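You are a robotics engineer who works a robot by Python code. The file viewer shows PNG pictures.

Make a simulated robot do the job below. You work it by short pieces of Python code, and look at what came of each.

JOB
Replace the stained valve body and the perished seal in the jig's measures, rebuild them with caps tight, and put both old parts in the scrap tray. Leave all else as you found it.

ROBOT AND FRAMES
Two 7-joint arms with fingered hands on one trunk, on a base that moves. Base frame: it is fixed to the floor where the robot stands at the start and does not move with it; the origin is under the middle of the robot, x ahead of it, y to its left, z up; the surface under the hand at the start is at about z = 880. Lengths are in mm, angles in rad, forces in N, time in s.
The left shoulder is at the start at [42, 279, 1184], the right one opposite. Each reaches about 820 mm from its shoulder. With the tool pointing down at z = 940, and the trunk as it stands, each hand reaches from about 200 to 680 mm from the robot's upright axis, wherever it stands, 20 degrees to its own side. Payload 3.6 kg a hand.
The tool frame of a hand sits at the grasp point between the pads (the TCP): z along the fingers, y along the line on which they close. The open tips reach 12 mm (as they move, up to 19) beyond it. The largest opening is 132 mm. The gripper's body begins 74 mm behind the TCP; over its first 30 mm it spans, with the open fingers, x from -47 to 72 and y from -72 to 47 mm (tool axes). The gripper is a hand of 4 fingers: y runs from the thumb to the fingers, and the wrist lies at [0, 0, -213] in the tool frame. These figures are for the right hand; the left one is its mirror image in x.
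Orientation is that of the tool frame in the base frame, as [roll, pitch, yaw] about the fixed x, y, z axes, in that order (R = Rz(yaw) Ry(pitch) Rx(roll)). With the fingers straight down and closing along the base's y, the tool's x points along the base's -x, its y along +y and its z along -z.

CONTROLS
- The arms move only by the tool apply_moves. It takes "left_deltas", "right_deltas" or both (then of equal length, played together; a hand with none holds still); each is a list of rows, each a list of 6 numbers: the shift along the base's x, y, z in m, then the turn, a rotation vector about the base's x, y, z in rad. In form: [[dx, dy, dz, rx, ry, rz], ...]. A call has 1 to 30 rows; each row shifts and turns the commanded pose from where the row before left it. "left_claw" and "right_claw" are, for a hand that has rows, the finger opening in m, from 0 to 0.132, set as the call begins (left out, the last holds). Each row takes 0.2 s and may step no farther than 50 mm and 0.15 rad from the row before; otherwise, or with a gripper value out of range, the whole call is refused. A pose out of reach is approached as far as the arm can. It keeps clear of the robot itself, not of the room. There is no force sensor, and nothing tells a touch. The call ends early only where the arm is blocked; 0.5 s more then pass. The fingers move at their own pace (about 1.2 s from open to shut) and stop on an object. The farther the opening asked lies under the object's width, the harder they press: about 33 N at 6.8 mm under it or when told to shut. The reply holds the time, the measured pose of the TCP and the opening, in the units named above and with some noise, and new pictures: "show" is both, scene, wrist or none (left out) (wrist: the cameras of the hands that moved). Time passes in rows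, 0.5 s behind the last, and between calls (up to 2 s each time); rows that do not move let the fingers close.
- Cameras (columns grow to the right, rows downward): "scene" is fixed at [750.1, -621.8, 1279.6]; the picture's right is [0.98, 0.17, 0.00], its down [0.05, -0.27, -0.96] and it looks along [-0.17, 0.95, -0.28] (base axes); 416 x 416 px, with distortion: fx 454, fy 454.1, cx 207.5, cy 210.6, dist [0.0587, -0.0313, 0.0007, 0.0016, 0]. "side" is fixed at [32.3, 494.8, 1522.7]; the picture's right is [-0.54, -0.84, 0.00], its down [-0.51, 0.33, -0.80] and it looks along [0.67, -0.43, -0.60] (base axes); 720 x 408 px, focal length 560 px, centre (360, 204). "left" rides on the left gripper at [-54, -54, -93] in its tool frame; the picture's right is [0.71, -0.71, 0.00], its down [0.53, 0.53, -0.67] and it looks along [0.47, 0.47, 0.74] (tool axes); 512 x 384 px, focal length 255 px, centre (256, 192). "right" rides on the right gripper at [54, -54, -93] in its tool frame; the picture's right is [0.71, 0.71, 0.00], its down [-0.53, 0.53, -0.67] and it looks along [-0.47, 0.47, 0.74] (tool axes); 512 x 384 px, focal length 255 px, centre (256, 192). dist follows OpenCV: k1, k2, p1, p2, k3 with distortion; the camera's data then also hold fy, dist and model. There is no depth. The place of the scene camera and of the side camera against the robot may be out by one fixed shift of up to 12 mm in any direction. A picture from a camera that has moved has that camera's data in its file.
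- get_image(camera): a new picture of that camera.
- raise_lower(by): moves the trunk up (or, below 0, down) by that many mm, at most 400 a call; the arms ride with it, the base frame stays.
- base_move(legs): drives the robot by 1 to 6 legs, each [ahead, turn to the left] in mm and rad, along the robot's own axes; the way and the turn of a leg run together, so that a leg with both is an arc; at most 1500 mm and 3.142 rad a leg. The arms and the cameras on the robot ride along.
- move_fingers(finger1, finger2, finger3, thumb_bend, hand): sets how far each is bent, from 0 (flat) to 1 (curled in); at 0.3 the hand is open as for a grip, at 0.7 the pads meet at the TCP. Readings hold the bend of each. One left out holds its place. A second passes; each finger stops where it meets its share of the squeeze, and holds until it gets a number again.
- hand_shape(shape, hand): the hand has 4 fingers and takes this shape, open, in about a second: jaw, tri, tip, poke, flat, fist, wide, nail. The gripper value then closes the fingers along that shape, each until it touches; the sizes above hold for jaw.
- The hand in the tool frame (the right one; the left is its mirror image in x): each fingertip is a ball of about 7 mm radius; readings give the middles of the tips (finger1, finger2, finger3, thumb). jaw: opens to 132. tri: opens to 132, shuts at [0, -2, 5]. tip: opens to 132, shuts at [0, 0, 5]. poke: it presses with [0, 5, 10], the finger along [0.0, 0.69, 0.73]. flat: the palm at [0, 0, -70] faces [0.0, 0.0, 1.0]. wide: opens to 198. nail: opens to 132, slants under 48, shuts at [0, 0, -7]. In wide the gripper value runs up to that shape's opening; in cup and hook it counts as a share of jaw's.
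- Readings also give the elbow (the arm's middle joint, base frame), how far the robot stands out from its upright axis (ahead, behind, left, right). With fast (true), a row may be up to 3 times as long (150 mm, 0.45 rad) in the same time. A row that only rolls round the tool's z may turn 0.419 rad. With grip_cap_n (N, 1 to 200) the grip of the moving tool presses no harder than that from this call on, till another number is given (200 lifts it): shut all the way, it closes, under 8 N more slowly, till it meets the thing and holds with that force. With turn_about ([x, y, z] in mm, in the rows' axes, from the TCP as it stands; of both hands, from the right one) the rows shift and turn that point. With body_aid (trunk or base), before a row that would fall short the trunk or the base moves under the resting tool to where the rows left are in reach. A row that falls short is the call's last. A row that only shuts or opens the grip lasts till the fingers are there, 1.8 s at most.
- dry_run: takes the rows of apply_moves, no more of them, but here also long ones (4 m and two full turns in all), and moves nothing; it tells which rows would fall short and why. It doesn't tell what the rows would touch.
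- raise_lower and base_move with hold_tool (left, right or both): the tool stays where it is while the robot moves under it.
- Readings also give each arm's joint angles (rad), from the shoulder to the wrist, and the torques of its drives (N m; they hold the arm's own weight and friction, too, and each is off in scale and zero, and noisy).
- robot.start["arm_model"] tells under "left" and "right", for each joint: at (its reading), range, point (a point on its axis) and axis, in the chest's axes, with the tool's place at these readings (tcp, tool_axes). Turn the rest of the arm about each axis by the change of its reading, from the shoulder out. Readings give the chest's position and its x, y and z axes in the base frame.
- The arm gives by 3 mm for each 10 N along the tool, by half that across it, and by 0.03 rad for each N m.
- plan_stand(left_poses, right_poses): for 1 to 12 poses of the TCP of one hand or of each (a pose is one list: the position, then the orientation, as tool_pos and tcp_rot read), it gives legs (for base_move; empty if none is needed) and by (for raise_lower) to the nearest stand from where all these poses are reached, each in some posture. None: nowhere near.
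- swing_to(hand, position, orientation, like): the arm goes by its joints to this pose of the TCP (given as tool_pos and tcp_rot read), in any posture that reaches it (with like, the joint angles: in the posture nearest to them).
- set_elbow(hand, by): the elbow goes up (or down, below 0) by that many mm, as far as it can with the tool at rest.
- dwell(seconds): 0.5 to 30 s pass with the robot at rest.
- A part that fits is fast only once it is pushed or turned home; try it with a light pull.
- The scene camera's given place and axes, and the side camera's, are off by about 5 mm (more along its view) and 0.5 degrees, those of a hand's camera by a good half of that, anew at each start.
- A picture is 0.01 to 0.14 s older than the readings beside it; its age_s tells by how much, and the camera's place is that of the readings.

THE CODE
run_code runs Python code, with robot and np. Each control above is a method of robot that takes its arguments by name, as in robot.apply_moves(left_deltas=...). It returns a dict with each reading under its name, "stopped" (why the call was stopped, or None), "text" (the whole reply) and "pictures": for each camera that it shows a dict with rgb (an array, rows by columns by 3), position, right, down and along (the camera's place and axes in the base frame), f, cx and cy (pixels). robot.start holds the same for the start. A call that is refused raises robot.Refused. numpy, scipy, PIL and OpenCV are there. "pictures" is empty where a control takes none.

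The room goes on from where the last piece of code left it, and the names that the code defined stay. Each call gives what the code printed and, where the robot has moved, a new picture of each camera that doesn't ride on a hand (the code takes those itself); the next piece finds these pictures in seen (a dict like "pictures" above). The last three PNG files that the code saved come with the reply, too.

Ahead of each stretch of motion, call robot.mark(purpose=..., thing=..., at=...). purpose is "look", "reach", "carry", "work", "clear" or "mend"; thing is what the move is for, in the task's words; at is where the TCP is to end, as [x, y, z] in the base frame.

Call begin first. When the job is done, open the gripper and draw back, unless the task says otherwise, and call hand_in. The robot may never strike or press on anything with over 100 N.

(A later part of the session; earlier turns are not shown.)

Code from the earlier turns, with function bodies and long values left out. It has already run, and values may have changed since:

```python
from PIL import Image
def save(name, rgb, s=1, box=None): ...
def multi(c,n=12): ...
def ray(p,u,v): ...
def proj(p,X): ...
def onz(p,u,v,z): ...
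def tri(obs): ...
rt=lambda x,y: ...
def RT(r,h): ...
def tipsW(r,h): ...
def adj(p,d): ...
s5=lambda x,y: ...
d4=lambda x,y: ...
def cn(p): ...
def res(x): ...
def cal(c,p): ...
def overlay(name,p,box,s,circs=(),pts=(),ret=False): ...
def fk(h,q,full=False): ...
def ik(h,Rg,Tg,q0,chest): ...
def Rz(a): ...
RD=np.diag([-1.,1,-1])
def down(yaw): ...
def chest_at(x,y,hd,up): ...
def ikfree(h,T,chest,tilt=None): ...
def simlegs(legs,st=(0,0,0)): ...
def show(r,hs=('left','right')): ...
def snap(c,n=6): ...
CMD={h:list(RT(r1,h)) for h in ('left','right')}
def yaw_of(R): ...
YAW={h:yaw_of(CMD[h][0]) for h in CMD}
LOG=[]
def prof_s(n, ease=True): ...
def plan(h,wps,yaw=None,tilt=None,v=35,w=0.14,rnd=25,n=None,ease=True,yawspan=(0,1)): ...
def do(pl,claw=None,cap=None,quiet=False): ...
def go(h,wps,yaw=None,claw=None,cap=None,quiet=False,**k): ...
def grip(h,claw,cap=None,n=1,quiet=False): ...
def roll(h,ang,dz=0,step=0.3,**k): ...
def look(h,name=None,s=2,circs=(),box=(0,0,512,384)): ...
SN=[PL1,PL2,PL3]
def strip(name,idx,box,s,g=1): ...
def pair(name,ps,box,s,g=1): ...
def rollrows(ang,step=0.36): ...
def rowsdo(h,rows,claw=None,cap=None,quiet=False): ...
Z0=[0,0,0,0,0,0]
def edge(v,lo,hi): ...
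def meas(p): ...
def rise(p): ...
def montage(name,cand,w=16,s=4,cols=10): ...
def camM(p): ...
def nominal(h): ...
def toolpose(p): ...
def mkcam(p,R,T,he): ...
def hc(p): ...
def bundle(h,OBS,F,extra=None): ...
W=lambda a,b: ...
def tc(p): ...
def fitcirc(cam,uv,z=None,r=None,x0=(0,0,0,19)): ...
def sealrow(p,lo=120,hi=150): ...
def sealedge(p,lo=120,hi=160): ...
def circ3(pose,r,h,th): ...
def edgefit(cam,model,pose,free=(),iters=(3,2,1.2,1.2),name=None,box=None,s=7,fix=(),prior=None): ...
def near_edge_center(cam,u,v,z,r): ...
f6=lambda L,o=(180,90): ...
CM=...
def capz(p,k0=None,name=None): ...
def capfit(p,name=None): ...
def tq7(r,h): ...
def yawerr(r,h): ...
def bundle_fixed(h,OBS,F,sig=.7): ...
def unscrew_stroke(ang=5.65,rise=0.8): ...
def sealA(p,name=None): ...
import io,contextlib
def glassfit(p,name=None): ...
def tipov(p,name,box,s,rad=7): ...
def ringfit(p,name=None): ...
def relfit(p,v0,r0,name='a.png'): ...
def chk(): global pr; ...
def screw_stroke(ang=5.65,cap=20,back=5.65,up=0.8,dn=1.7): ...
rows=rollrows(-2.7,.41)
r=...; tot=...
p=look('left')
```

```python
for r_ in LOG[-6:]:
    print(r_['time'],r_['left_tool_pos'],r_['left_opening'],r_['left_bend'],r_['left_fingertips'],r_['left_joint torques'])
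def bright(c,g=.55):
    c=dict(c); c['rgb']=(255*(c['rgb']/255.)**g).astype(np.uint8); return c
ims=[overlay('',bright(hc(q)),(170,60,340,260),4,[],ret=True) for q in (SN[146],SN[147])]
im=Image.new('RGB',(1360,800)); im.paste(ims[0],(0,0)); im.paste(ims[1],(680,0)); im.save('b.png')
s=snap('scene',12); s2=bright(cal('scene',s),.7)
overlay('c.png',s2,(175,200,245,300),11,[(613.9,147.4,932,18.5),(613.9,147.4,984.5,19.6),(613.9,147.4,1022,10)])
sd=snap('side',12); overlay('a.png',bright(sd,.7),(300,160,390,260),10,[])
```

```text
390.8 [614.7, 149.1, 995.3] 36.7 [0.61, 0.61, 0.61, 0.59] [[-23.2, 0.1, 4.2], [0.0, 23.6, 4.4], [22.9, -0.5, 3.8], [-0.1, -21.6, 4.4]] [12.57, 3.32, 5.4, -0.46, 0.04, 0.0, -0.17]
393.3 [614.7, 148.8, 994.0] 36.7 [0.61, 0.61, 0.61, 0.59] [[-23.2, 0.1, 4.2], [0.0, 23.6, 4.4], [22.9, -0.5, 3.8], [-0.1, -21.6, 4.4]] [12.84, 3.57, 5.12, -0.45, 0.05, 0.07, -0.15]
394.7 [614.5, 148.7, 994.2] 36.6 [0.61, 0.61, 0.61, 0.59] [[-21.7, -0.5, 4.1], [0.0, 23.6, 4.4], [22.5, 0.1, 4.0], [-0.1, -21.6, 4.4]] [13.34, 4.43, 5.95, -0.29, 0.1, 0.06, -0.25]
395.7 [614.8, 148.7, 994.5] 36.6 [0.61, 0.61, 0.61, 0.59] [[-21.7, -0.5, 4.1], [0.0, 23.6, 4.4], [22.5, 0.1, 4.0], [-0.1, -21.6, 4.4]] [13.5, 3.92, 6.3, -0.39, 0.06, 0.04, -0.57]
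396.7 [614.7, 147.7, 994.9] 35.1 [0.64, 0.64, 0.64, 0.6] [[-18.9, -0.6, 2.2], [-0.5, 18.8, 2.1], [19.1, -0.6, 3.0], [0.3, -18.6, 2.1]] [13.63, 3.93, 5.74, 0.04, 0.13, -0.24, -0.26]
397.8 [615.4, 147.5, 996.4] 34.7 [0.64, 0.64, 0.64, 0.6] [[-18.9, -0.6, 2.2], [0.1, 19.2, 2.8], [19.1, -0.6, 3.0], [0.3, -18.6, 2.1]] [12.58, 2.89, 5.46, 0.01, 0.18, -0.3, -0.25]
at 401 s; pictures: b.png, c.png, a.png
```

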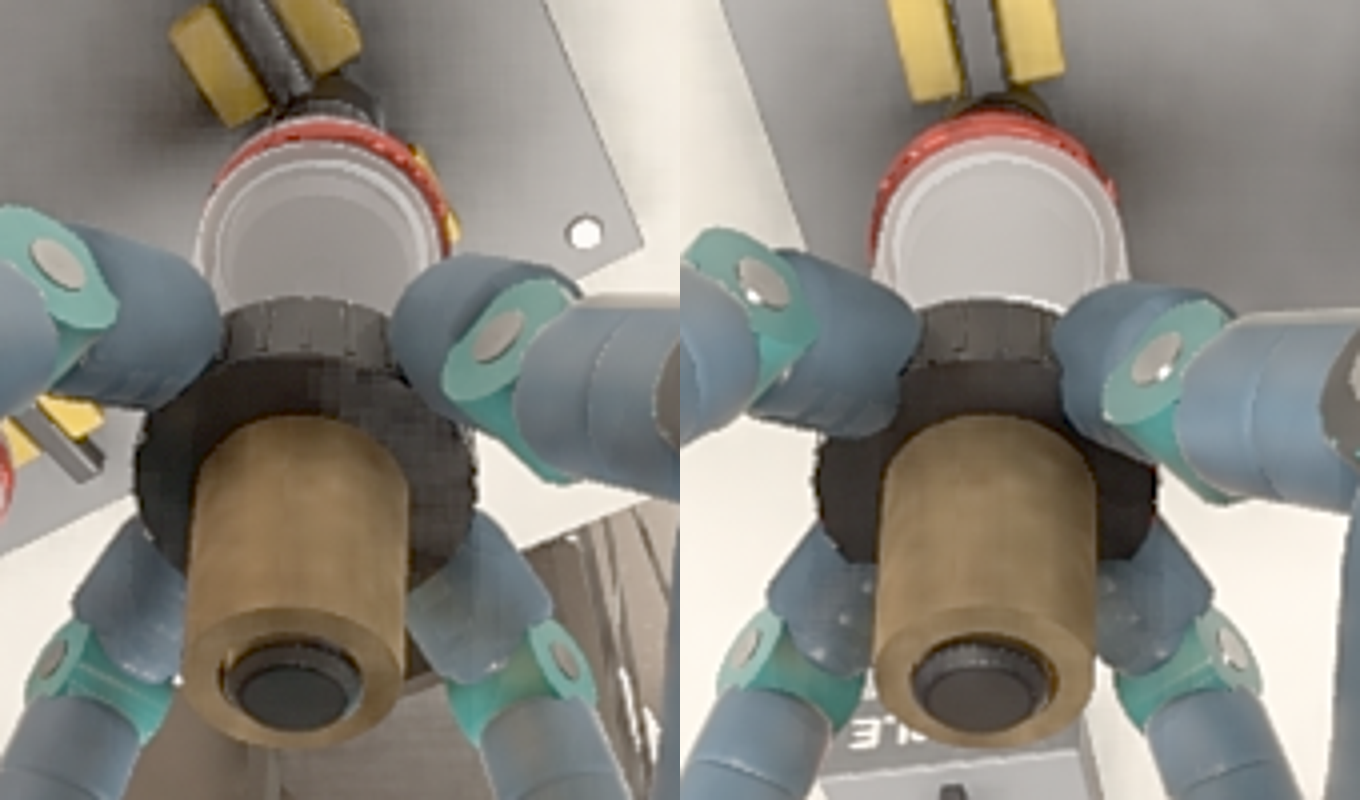

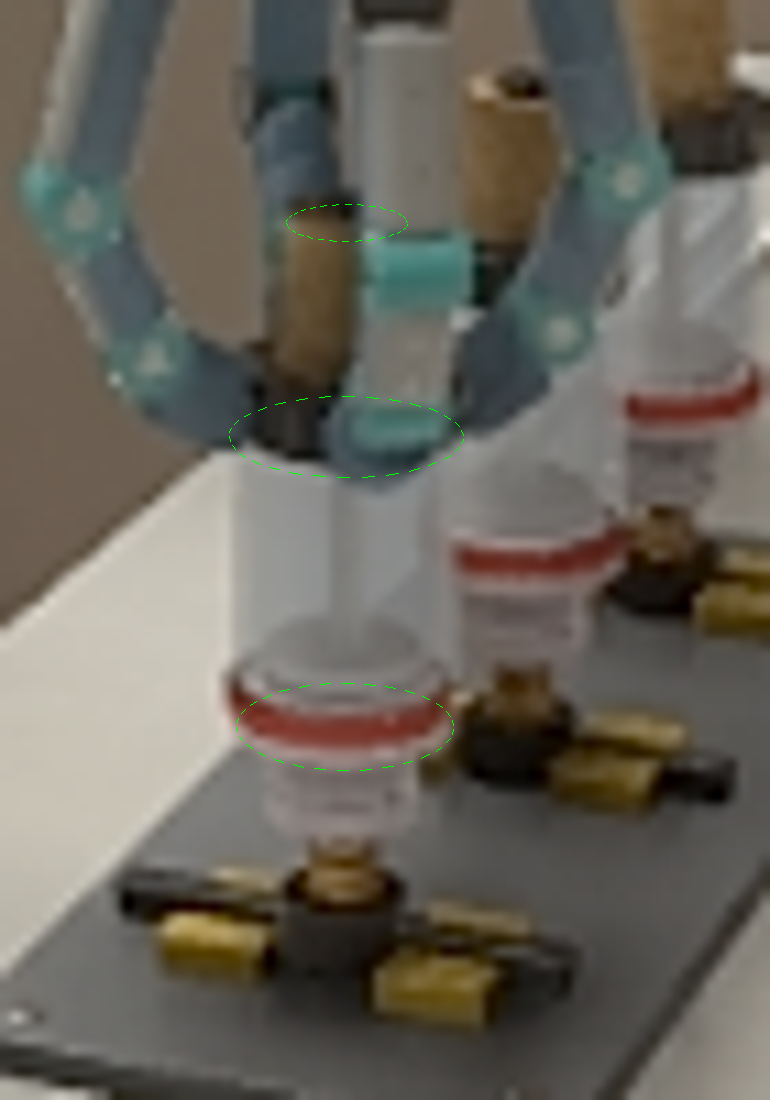

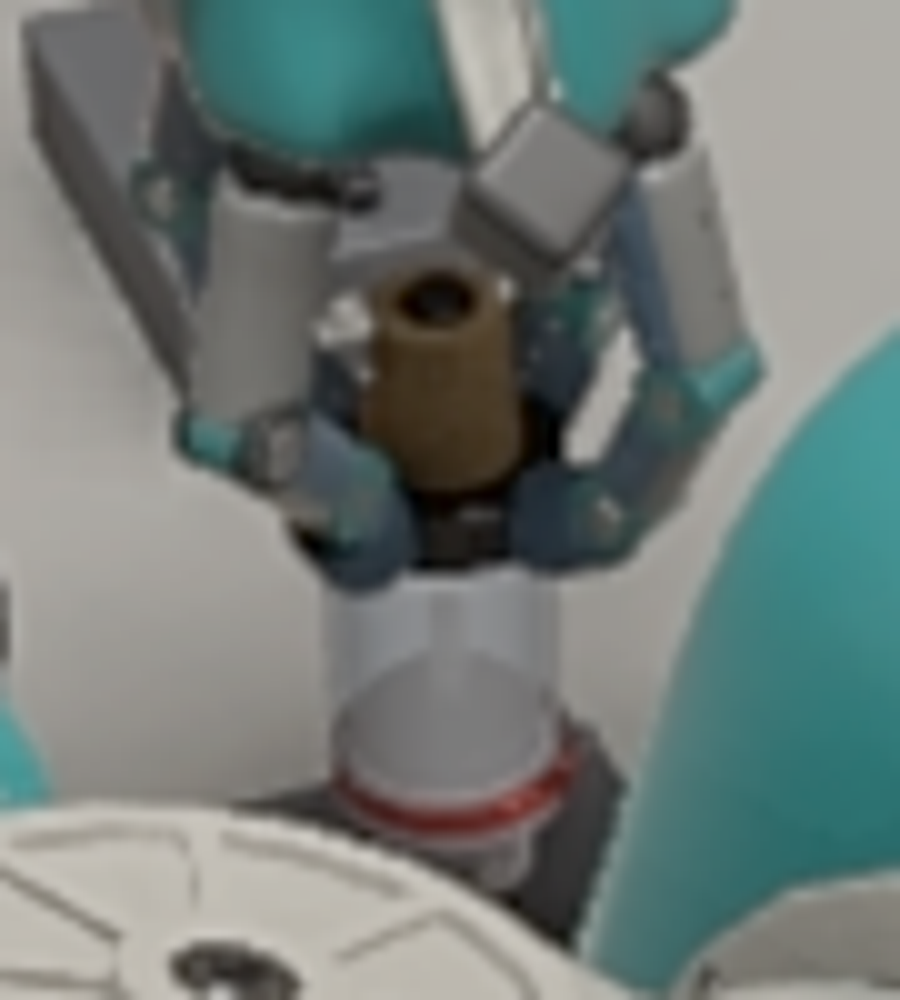

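```python
for r_ in LOG:
    if 205<r_['time']<221: print(r_['time'],r_['left_tool_pos'],round(r_['left_joint angles'][6],2),r_['left_opening'],r_['left_bend'],np.round(np.linalg.norm(np.array(r_['left_fingertips'])[:,:2],axis=1),1),np.array(r_['left_fingertips'])[:,2],r_['left_joint torques'][6])
p=look('left')
from scipy.ndimage import gaussian_filter
def cork(q):
    I=q['rgb'].astype(float)[160:252,212:280].sum(2); J=gaussian_filter(I,.7)/gaussian_filter(I,5)
    return Image.fromarray(np.clip(128+(J-1)*1500,0,255).astype(np.uint8)).resize((68*6,92*6),Image.BICUBIC)
im=Image.new('L',(408*3,552)); 
for i,q in enumerate((SN[146],SN[147],SN[145])): im.paste(cork(q),(408*i,0))
im.save('a.png')
ims=[overlay('',bright(hc(q),.45),(215,140,280,175),12,[],ret=True) for q in (SN[146],SN[147],p)]
im=Image.new('RGB',(780,1260)); [im.paste(x,(0,420*i)) for i,x in enumerate(ims)]; im.save('b.png')
```

```text
205.6 [649.3, 324.5, 995.1] 2.84 56.2 [0.53, 0.53, 0.53, 0.53] [35.  33.3 33.9 35.3] [5.3 4.4 5.1 4.3] -0.17
206.8 [648.9, 323.5, 994.3] 2.84 35.0 [0.61, 0.61, 0.61, 0.6] [22.5 22.9 22.4 21.4] [3.9 4.1 4.7 4. ] -0.17
208.3 [648.9, 323.8, 995.6] 2.04 35.0 [0.61, 0.61, 0.61, 0.6] [22.5 22.9 22.4 21.4] [3.9 4.1 4.7 4. ] -0.17
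209.6 [648.8, 324.4, 996.3] 1.24 35.1 [0.61, 0.61, 0.61, 0.6] [22.5 22.9 22.4 21.4] [3.9 4.1 4.7 4. ] -0.23
210.9 [649.6, 324.5, 997.7] 0.45 35.1 [0.61, 0.61, 0.61, 0.6] [22.5 22.9 22.4 21.4] [3.9 4.1 4.7 4. ] -0.27
212.3 [647.4, 324.7, 994.8] -0.36 35.1 [0.61, 0.61, 0.61, 0.6] [22.5 22.9 22.4 21.4] [3.9 4.1 4.7 4. ] -0.24
214.5 [647.6, 324.6, 996.2] -1.16 35.0 [0.61, 0.61, 0.61, 0.6] [22.5 22.9 22.4 21.4] [3.9 4.1 4.7 4. ] -0.47
215.6 [648.1, 325.1, 996.5] -1.32 35.0 [0.61, 0.61, 0.61, 0.6] [22.5 22.9 22.4 21.4] [3.9 4.1 4.7 4. ] -0.62
216.5 [648.3, 323.9, 995.6] -1.48 35.0 [0.61, 0.61, 0.61, 0.6] [22.5 22.9 22.4 21.4] [3.9 4.1 4.7 4. ] -0.6
217.6 [648.2, 324.3, 995.8] -1.77 35.0 [0.61, 0.61, 0.61, 0.6] [22.5 22.9 22.4 21.4] [3.9 4.1 4.7 4. ] -0.79
219.5 [648.5, 324.4, 995.8] -2.07 35.0 [0.61, 0.61, 0.61, 0.6] [22.5 22.9 22.4 21.4] [3.9 4.1 4.7 4. ] -1.03
220.8 [648.2, 324.4, 995.5] -2.09 55.3 [0.53, 0.54, 0.53, 0.53] [34.2 34.7 34.5 33.9] [5.4 5.4 5.3 5.9] -0.2
snap 148
at 401 s; pictures: a.png, b.png
```

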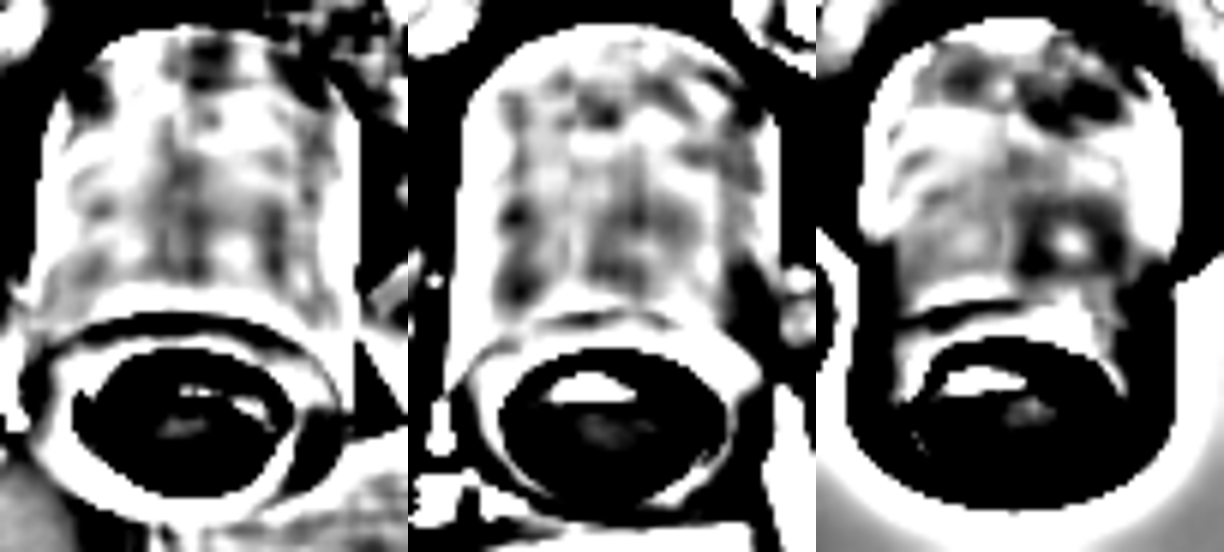

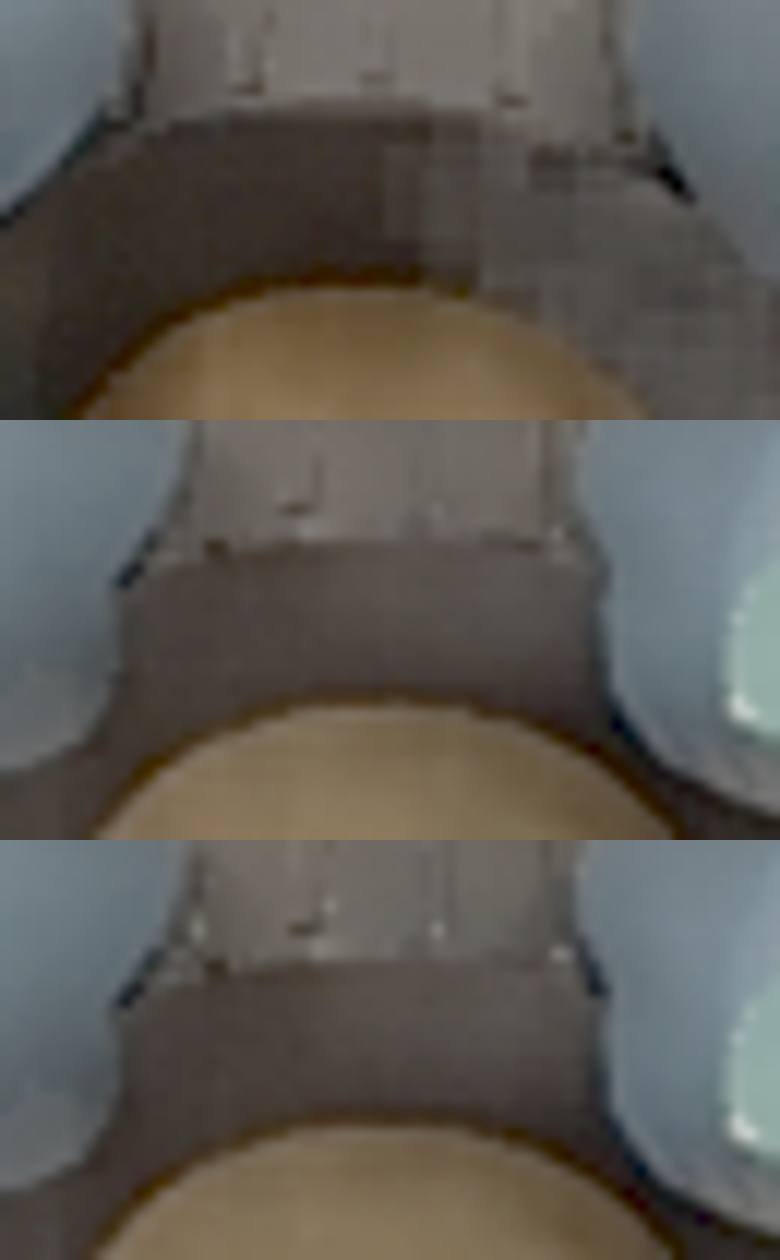

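```python
robot.mark(purpose='mend',thing="grip the cap anew after the fingers slipped on it",at=[614,147,997])
r=rowsdo('left',[[-0.0005,0,-0.002,0,0,0],[-0.0005,0,-0.002,0,0,0]])
r=grip('left',56)
p=look('left'); kc=capfit(p)
overlay('a.png',bright(hc(p),.7),(170,40,340,260),5,[(613.9,147.4,937.3,19.5)])
s=snap('scene',12); s2=bright(cal('scene',s),.7)
overlay('c.png',s2,(175,200,245,300),11,[(613.9,147.4,932,18.5),(613.9,147.4,984.5,19.6),(613.9,147.4,1022,10)])
```

```text
left t 402.2 rows 2 pos [614.1 146.9 993.4] err [-0.1 -1.5 -1.4] rot err [ 0.005  0.003 -0.008] yaw -2.73 open 34.8
   q [ 1.45  0.74 -1.18  1.92 -1.55  1.63 -2.69] tq [12.14, 2.32, 4.68, 0.4, 0.66, -0.39, -0.24]
   tips [[-18.9, -0.6, 2.2], [0.2, 20.4, 3.1], [19.1, -0.6, 3.0], [0.3, -18.6, 2.1]] mid [614.3 146.8 990.8]
left t 403.8 rows 1 pos [613.5 146.3 992.5] err [-0.7 -2.1 -2.3] rot err [ 0.002  0.004 -0.007] yaw -2.73 open 56.3
   q [ 1.44  0.74 -1.18  1.92 -1.55  1.63 -2.69] tq [12.07, 3.23, 4.88, -0.22, 0.05, -0.04, -0.2]
   tips [[-34.8, 0.5, 4.9], [-0.3, 34.7, 5.8], [35.6, -0.1, 5.1], [0.7, -34.9, 4.8]] mid [613.8 146.4 987.3]
snap 149
cap [-0.45 -0.64 -6.35  0.03 -0.  ] rms 0.51 bottom [613.8 147.2 985.4]
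at 404 s; pictures: scene, side, a.png, c.png
```

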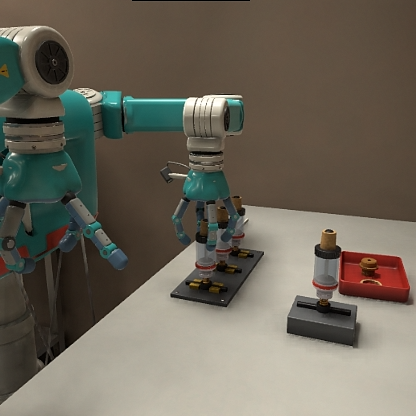

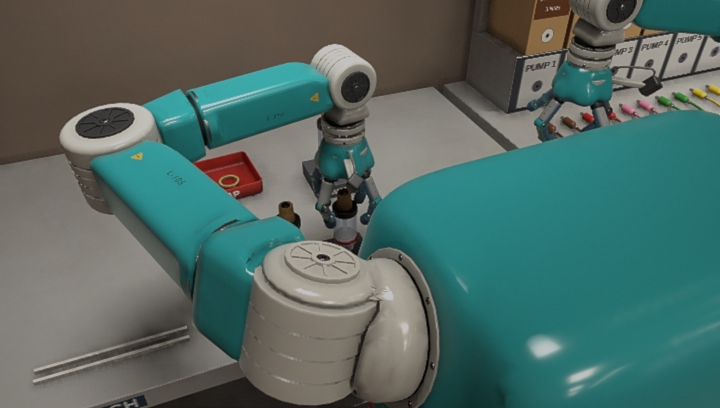

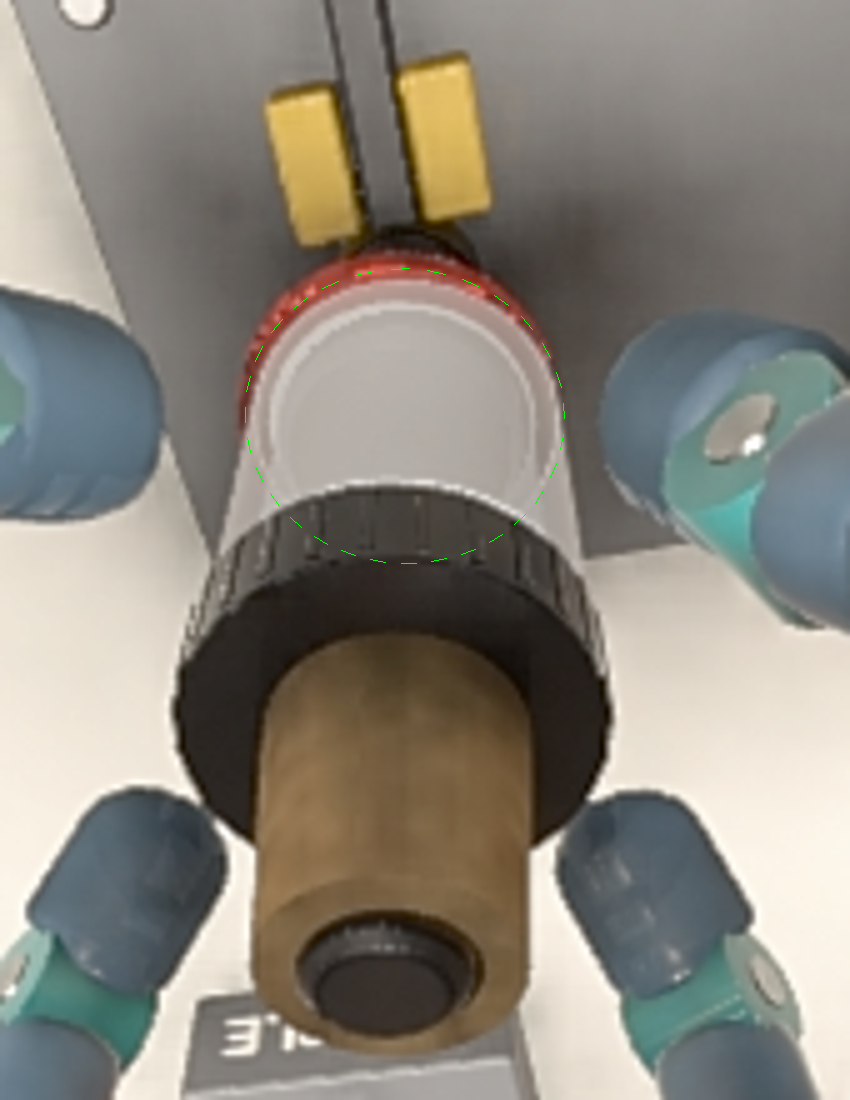

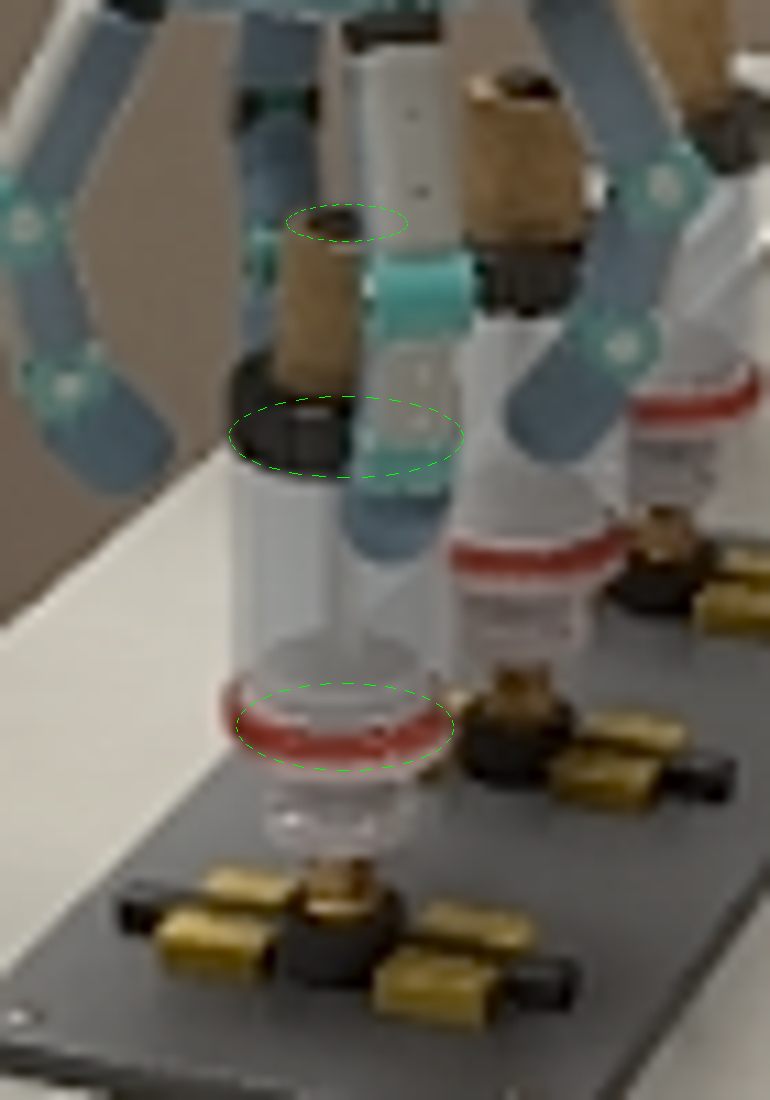

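```python
for i in (84,85,86,87,88,89,90,92,145,149):
    q=SN[i]; r_=q['r']; print(i,r_['time'],r_['left_opening'],r_['left_joint torques'][6],end=' ')
    best=None
    for z0 in (-28,-13,-11,-9,-7,-5):
      for x0,y0 in ((0,0),(-1,-1),(1,1),(1,-1),(-1,1)):
        with contextlib.redirect_stdout(io.StringIO()) as f: k,_=edgefit(tc(q),CM,[x0,y0,z0,0,0],iters=(2.5,1.5,1.2))
        rms=float(f.getvalue().split('rms')[1].split()[0])
        if best is None or rms<best[0]: best=(rms,k)
    R,T=toolpose(q); print(best[1].round(2),best[0],(T+R@RD.T@best[1][:3]).round(1))
ims=[overlay('',bright(hc(q),.7),(170,60,340,260),4,[],ret=True) for q in (SN[89],SN[146])]
im=Image.new('RGB',(1360,800)); im.paste(ims[0],(0,0)); im.paste(ims[1],(680,0)); im.save('b.png')
```

```text
84 215.6 35.0 -0.62 [ 0.27  0.17 -9.67 -0.01  0.  ] 0.22 [648.8 324.8 986.6]
85 216.5 35.0 -0.6 [ 0.22  0.25 -9.74  0.01  0.01] 0.19 [648.9 324.2 985.4]
86 217.6 35.0 -0.79 [ 0.25  0.21 -9.81 -0.    0.  ] 0.21 [648.2 323.8 986.3]
87 219.5 35.0 -1.03 [ 0.25  0.3  -9.71 -0.    0.  ] 0.22 [648.2 323.6 985.9]
88 0.0 132.0 -0.18 [ -0.09  -1.64 -13.21  -0.13   0.03] 0.87 [ 415.9  -50.9 1124.7]
89 5.4 132.0 -0.19 [ -1.84   1.47 -26.04   0.03   0.12] 0.86 [ 608.3   -6.7 1111.6]
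90 224.6 55.8 -0.19 [ -1.03   0.18 -27.32  -0.01  -0.01] 0.18 [613.8 148.6 985.5]
92 226.9 37.6 -0.33 [ -0.42   0.44 -10.99   0.     0.  ] 0.27 [613.6 148.1 986.1]
145 389.9 55.0 -0.21 [-0.18 -0.14 -9.51 -0.01  0.02] 0.23 [614.6 147.8 984.3]
149 403.8 56.3 -0.2 [-0.47 -0.65 -6.38  0.03 -0.  ] 0.5 [613.8 147.2 985.4]
at 404 s; pictures: b.png
```

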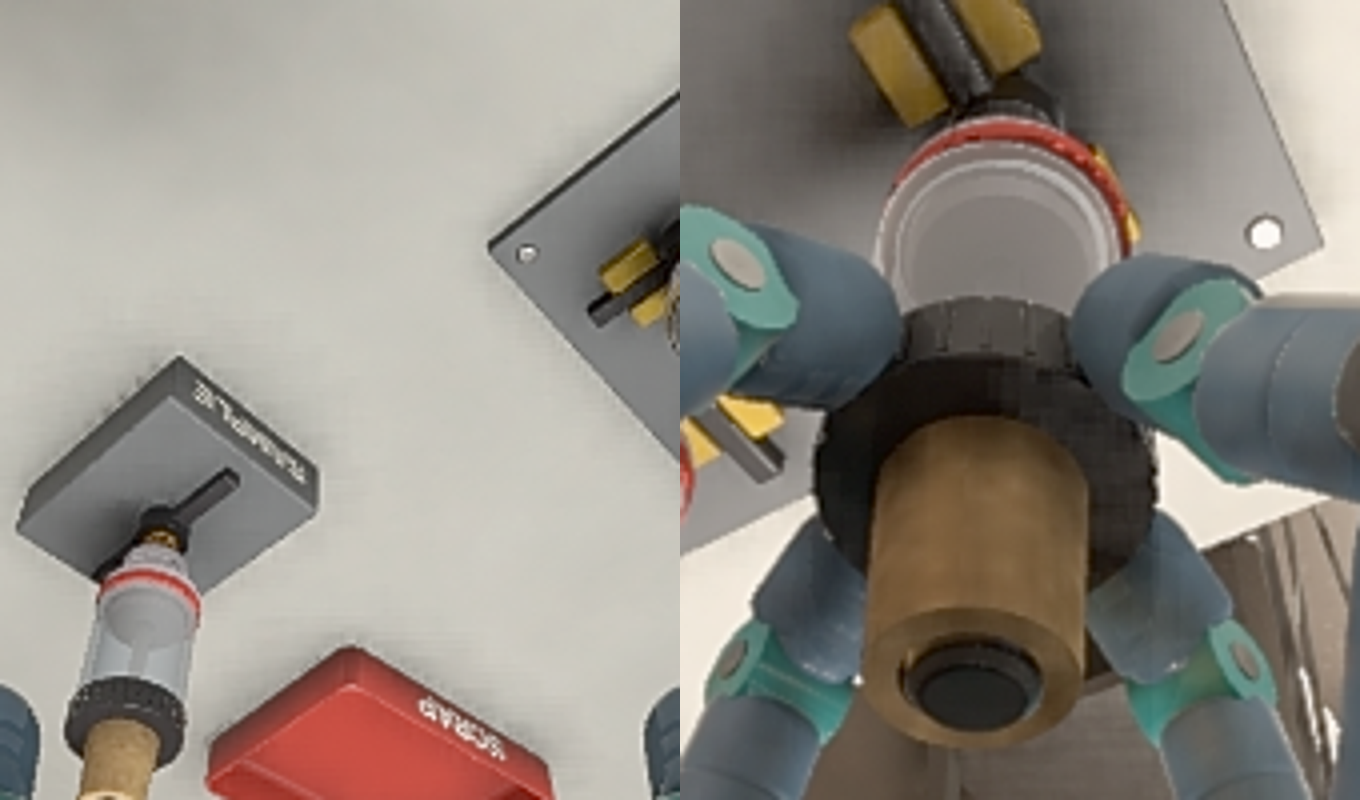

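```python
rows=rollrows(1.5,.41)
for w in rows: w[2]=0.0068/len(rows); w[0]=0.0003/len(rows); w[1]=0.0008/len(rows)
r=rowsdo('left',rows)
p=look('left'); kc=capfit(p)
overlay('a.png',bright(hc(p),.7),(170,40,340,260),5,[(613.9,147.4,937.3,19.5)])
```

```text
left t 405.2 rows 5 pos [612.6 149.1 998.5] err [-1.9 -0.1 -3.1] rot err [ 0.001 -0.003 -0.004] yaw -1.23 open 56.3
   q [ 1.48  0.76 -1.19  1.94 -1.52  1.61 -1.18] tq [12.72, 3.65, 5.14, 0.25, 0.02, -0.01, -0.21]
   tips [[-34.8, 0.5, 4.9], [-0.3, 34.7, 5.8], [35.6, -0.1, 5.1], [0.7, -34.9, 4.8]] mid [612.6 149.4 993.4]
snap 150
cap [  1.98   0.17 -13.91  -0.01  -0.03] rms 0.33 bottom [613.  146.9 984.7]
at 405 s; pictures: scene, side, a.png
```

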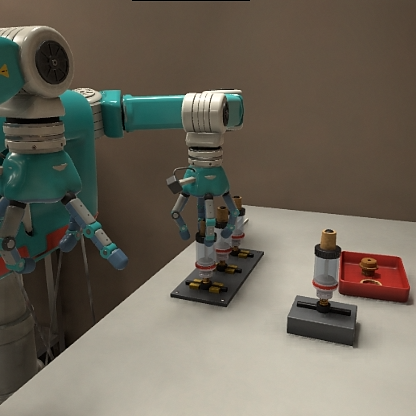

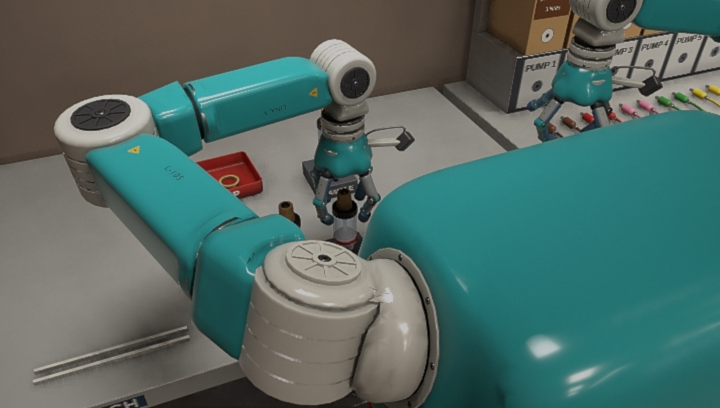

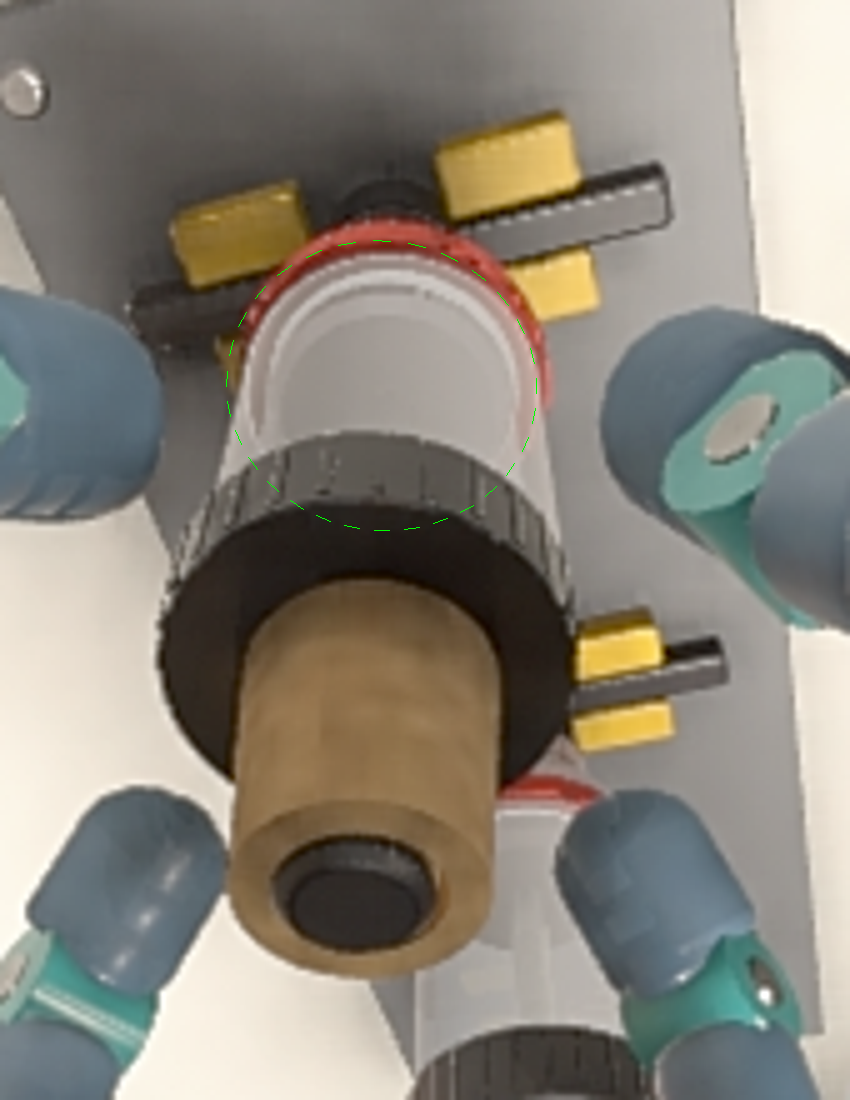

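```python
r=rowsdo('left',[[0.0008,-0.0018,-0.0012,0,0,0]],quiet=True); print(RT(r,'left')[1])
r=grip('left',25,cap=200)
p=look('left'); kc=capfit(p); p0=p
def radii(r): return np.round(np.linalg.norm(np.array(r['left_fingertips'])[:,:2],axis=1),1)
if -12.8<kc[2]<-9.4:
    robot.mark(purpose='work',thing="screw the cap tight on the measure with the new seal",at=[614,147,996])
    r=rowsdo('left',[[0,0,0,0,0,-0.07]]*2,quiet=True)
    print(RT(r,'left')[1].round(1),r['left_opening'],radii(r),tq7(r,'left'),round(yawerr(r,'left'),3),r['stopped'])
    p=look('left'); kc=capfit(p)
ims=[overlay('',bright(hc(q),.7),(170,60,340,260),4,[],ret=True) for q in (p0,p)]
im=Image.new('RGB',(1360,800)); im.paste(ims[0],(0,0)); im.paste(ims[1],(680,0)); im.save('b.png')
```

```text
[614.3 146.7 998.3]
left t 407.6 rows 1 pos [614.1 147.  998.6] err [-1.2 -0.4 -1.8] rot err [ 0.001 -0.    -0.004] yaw -1.23 open 33.6
   q [ 1.48  0.75 -1.2   1.92 -1.53  1.61 -1.18] tq [14.2, 3.67, 6.63, -0.34, 0.14, -0.13, -0.33]
   tips [[-21.9, 0.4, 3.8], [0.7, 22.2, 5.6], [22.8, 0.3, 4.9], [-0.8, -21.4, 2.9]] mid [614.4 147.3 994.3]
snap 151
cap [  0.02   0.17 -11.29  -0.02  -0.03] rms 0.21 bottom [614.1 146.5 986.5]
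[614.9 146.3 996.3] 33.9 [20.6 24.7 22.8 21.4] -0.77 0.01 None
snap 152
cap [ -0.76   0.95 -11.27  -0.02  -0.04] rms 0.25 bottom [615.  147.4 985.2]
at 408 s; pictures: scene, side, b.png
```

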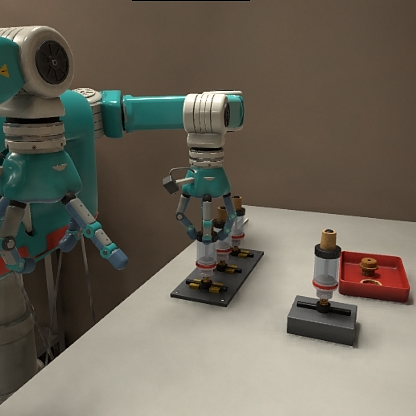

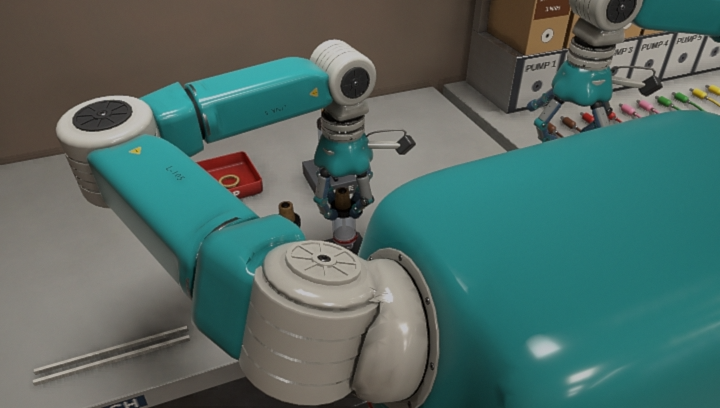

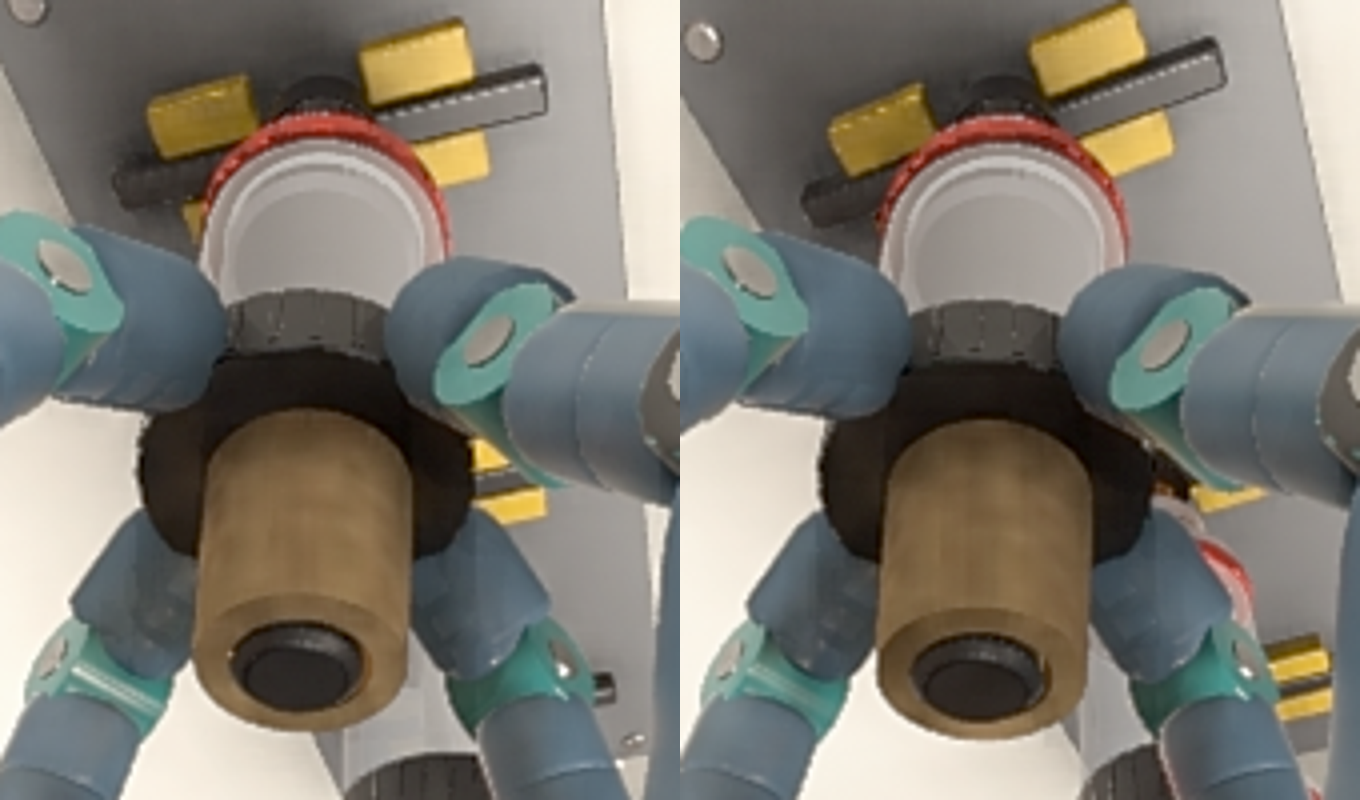

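```python
for i in range(2):
    r=rowsdo('left',[[0,0,0,0,0,-0.05]]*3,quiet=True)
    print(RT(r,'left')[1].round(1),r['left_opening'],radii(r),tq7(r,'left'),round(yawerr(r,'left'),3),r['stopped'])
    if tq7(r,'left')<-0.93 or radii(r).mean()<21: break
p=look('left'); kc=capfit(p)
ims=[overlay('',bright(hc(q),.7),(170,60,340,260),4,[],ret=True) for q in (SN[152],p)]
im=Image.new('RGB',(1360,800)); im.paste(ims[0],(0,0)); im.paste(ims[1],(680,0)); im.save('b.png')
```

```text
[615.3 146.5 996.6] 34.2 [21.  25.1 24.7 18.9] -1.02 0.02 None
snap 153
cap [ -0.79   2.21 -11.41  -0.04  -0.04] rms 0.27 bottom [617.  147.9 985.6]
at 409 s; pictures: scene, side, b.png
```

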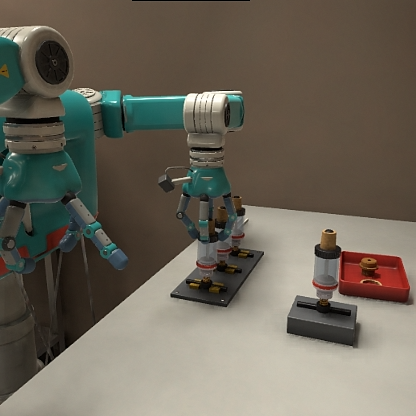

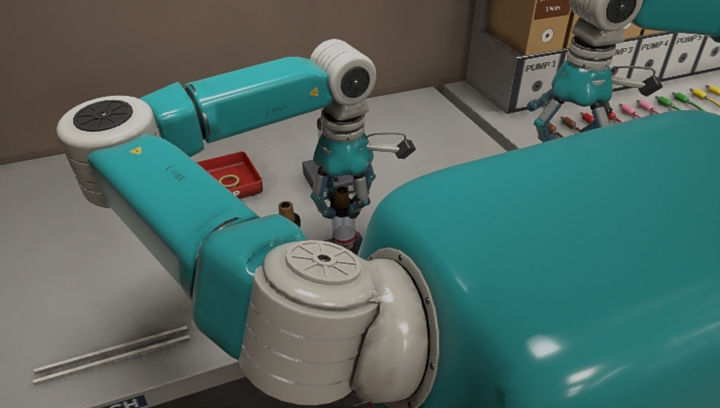

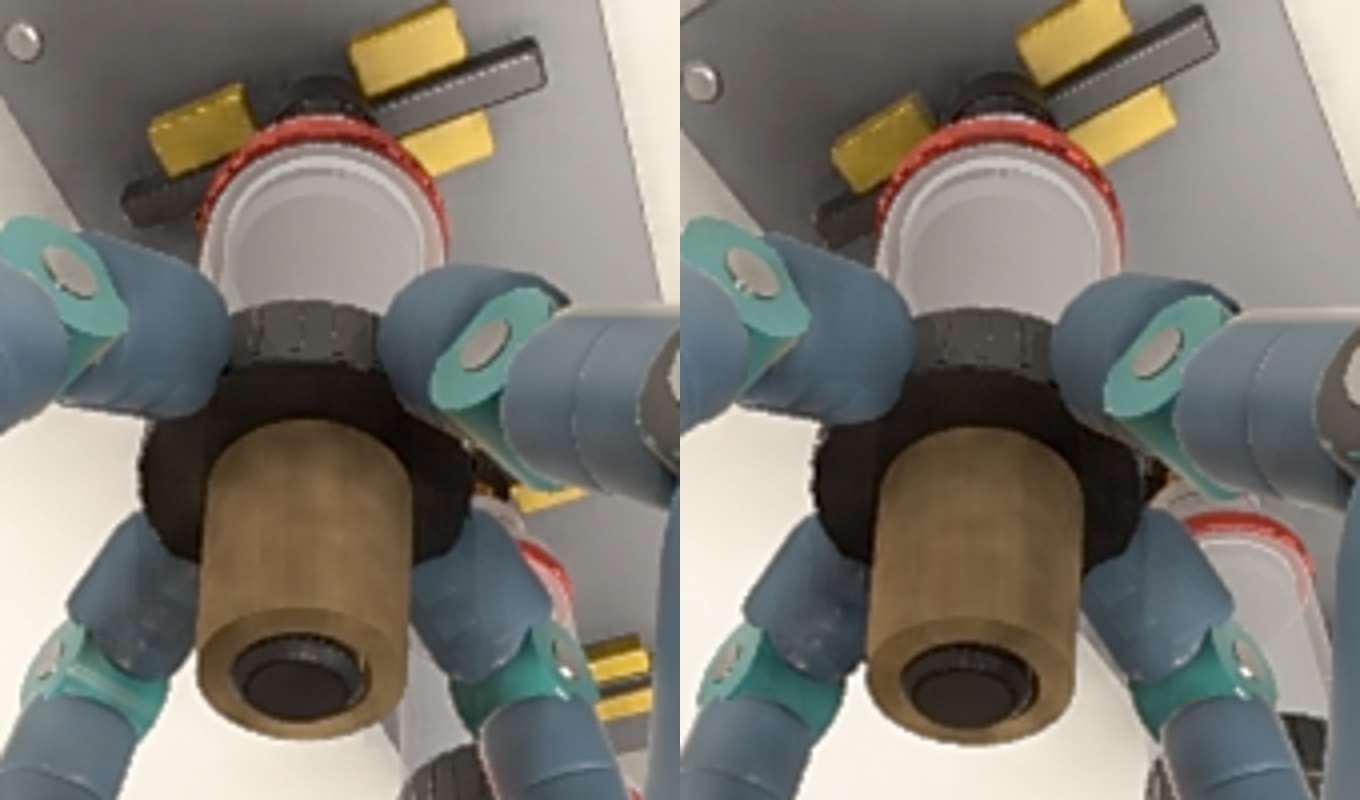

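```python
robot.mark(purpose='clear',thing="cap of the rebuilt measure",at=[520,200,1120])
r=grip('left',60)
p=look('left'); kc=capfit(p)
PL=plan('left',[[614.8,147.4,1075],[520,200,1120]],yaw=YAW['left'],rnd=30,v=35)
d=robot.dry_run(left_deltas=PL[0]); print(d['text'][:200])
if 'every row' in d['text'] and np.linalg.norm(kc[:2])<4.5:
    r=do({'left':PL})
    p=look('left'); overlay('a.png',bright(hc(p),.8),(0,0,512,384),2,[])
    s=snap('scene',12); s2=bright(cal('scene',s),.7)
    overlay('c.png',s2,(165,185,275,310),8,[])
```

```text
left t 411.3 rows 1 pos [614.8 147.6 998.4] err [-0.5  0.2 -2. ] rot err [-0.     0.004 -0.005] yaw -1.52 open 59.7
   q [ 1.47  0.75 -1.19  1.92 -1.53  1.62 -1.48] tq [12.36, 4.01, 5.1, 0.02, 0.04, -0.06, -0.15]
   tips [[-36.8, 0.3, 5.1], [0.0, 37.1, 5.9], [37.5, -0.6, 4.4], [0.4, -36.2, 3.8]] mid [614.9 147.9 993.6]
snap 154
cap [  0.76   0.4  -13.12  -0.    -0.03] rms 0.26 bottom [615.3 146.5 984.3]
every row is in reach
left fingertips at the last pose, as now bent (base frame): [[521.0, 164.0, 1111.0], [556.0, 201.0, 1110.0], [518.0, 237.0, 1111.0], [483.0, 198.0, 1111.0]]
left t 413.4 rows 8 pos [ 518.7  198.2 1116.2] err [-1.3 -1.8 -3.8] rot err [-0.002  0.    -0.002] yaw -1.52 open 59.8
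   q [ 1.64  0.94 -0.96  2.25 -1.15  1.73 -1.23] tq [10.55, 2.66, 4.22, -2.06, 0.18, 0.06, -0.22]
   tips [[-36.8, 0.3, 5.1], [0.0, 37.1, 5.9], [37.5, -0.6, 4.4], [0.4, -36.2, 3.8]] mid [ 518.8  198.5 1111.4]
snap 155
at 413 s; pictures: scene, side, a.png, c.png
```

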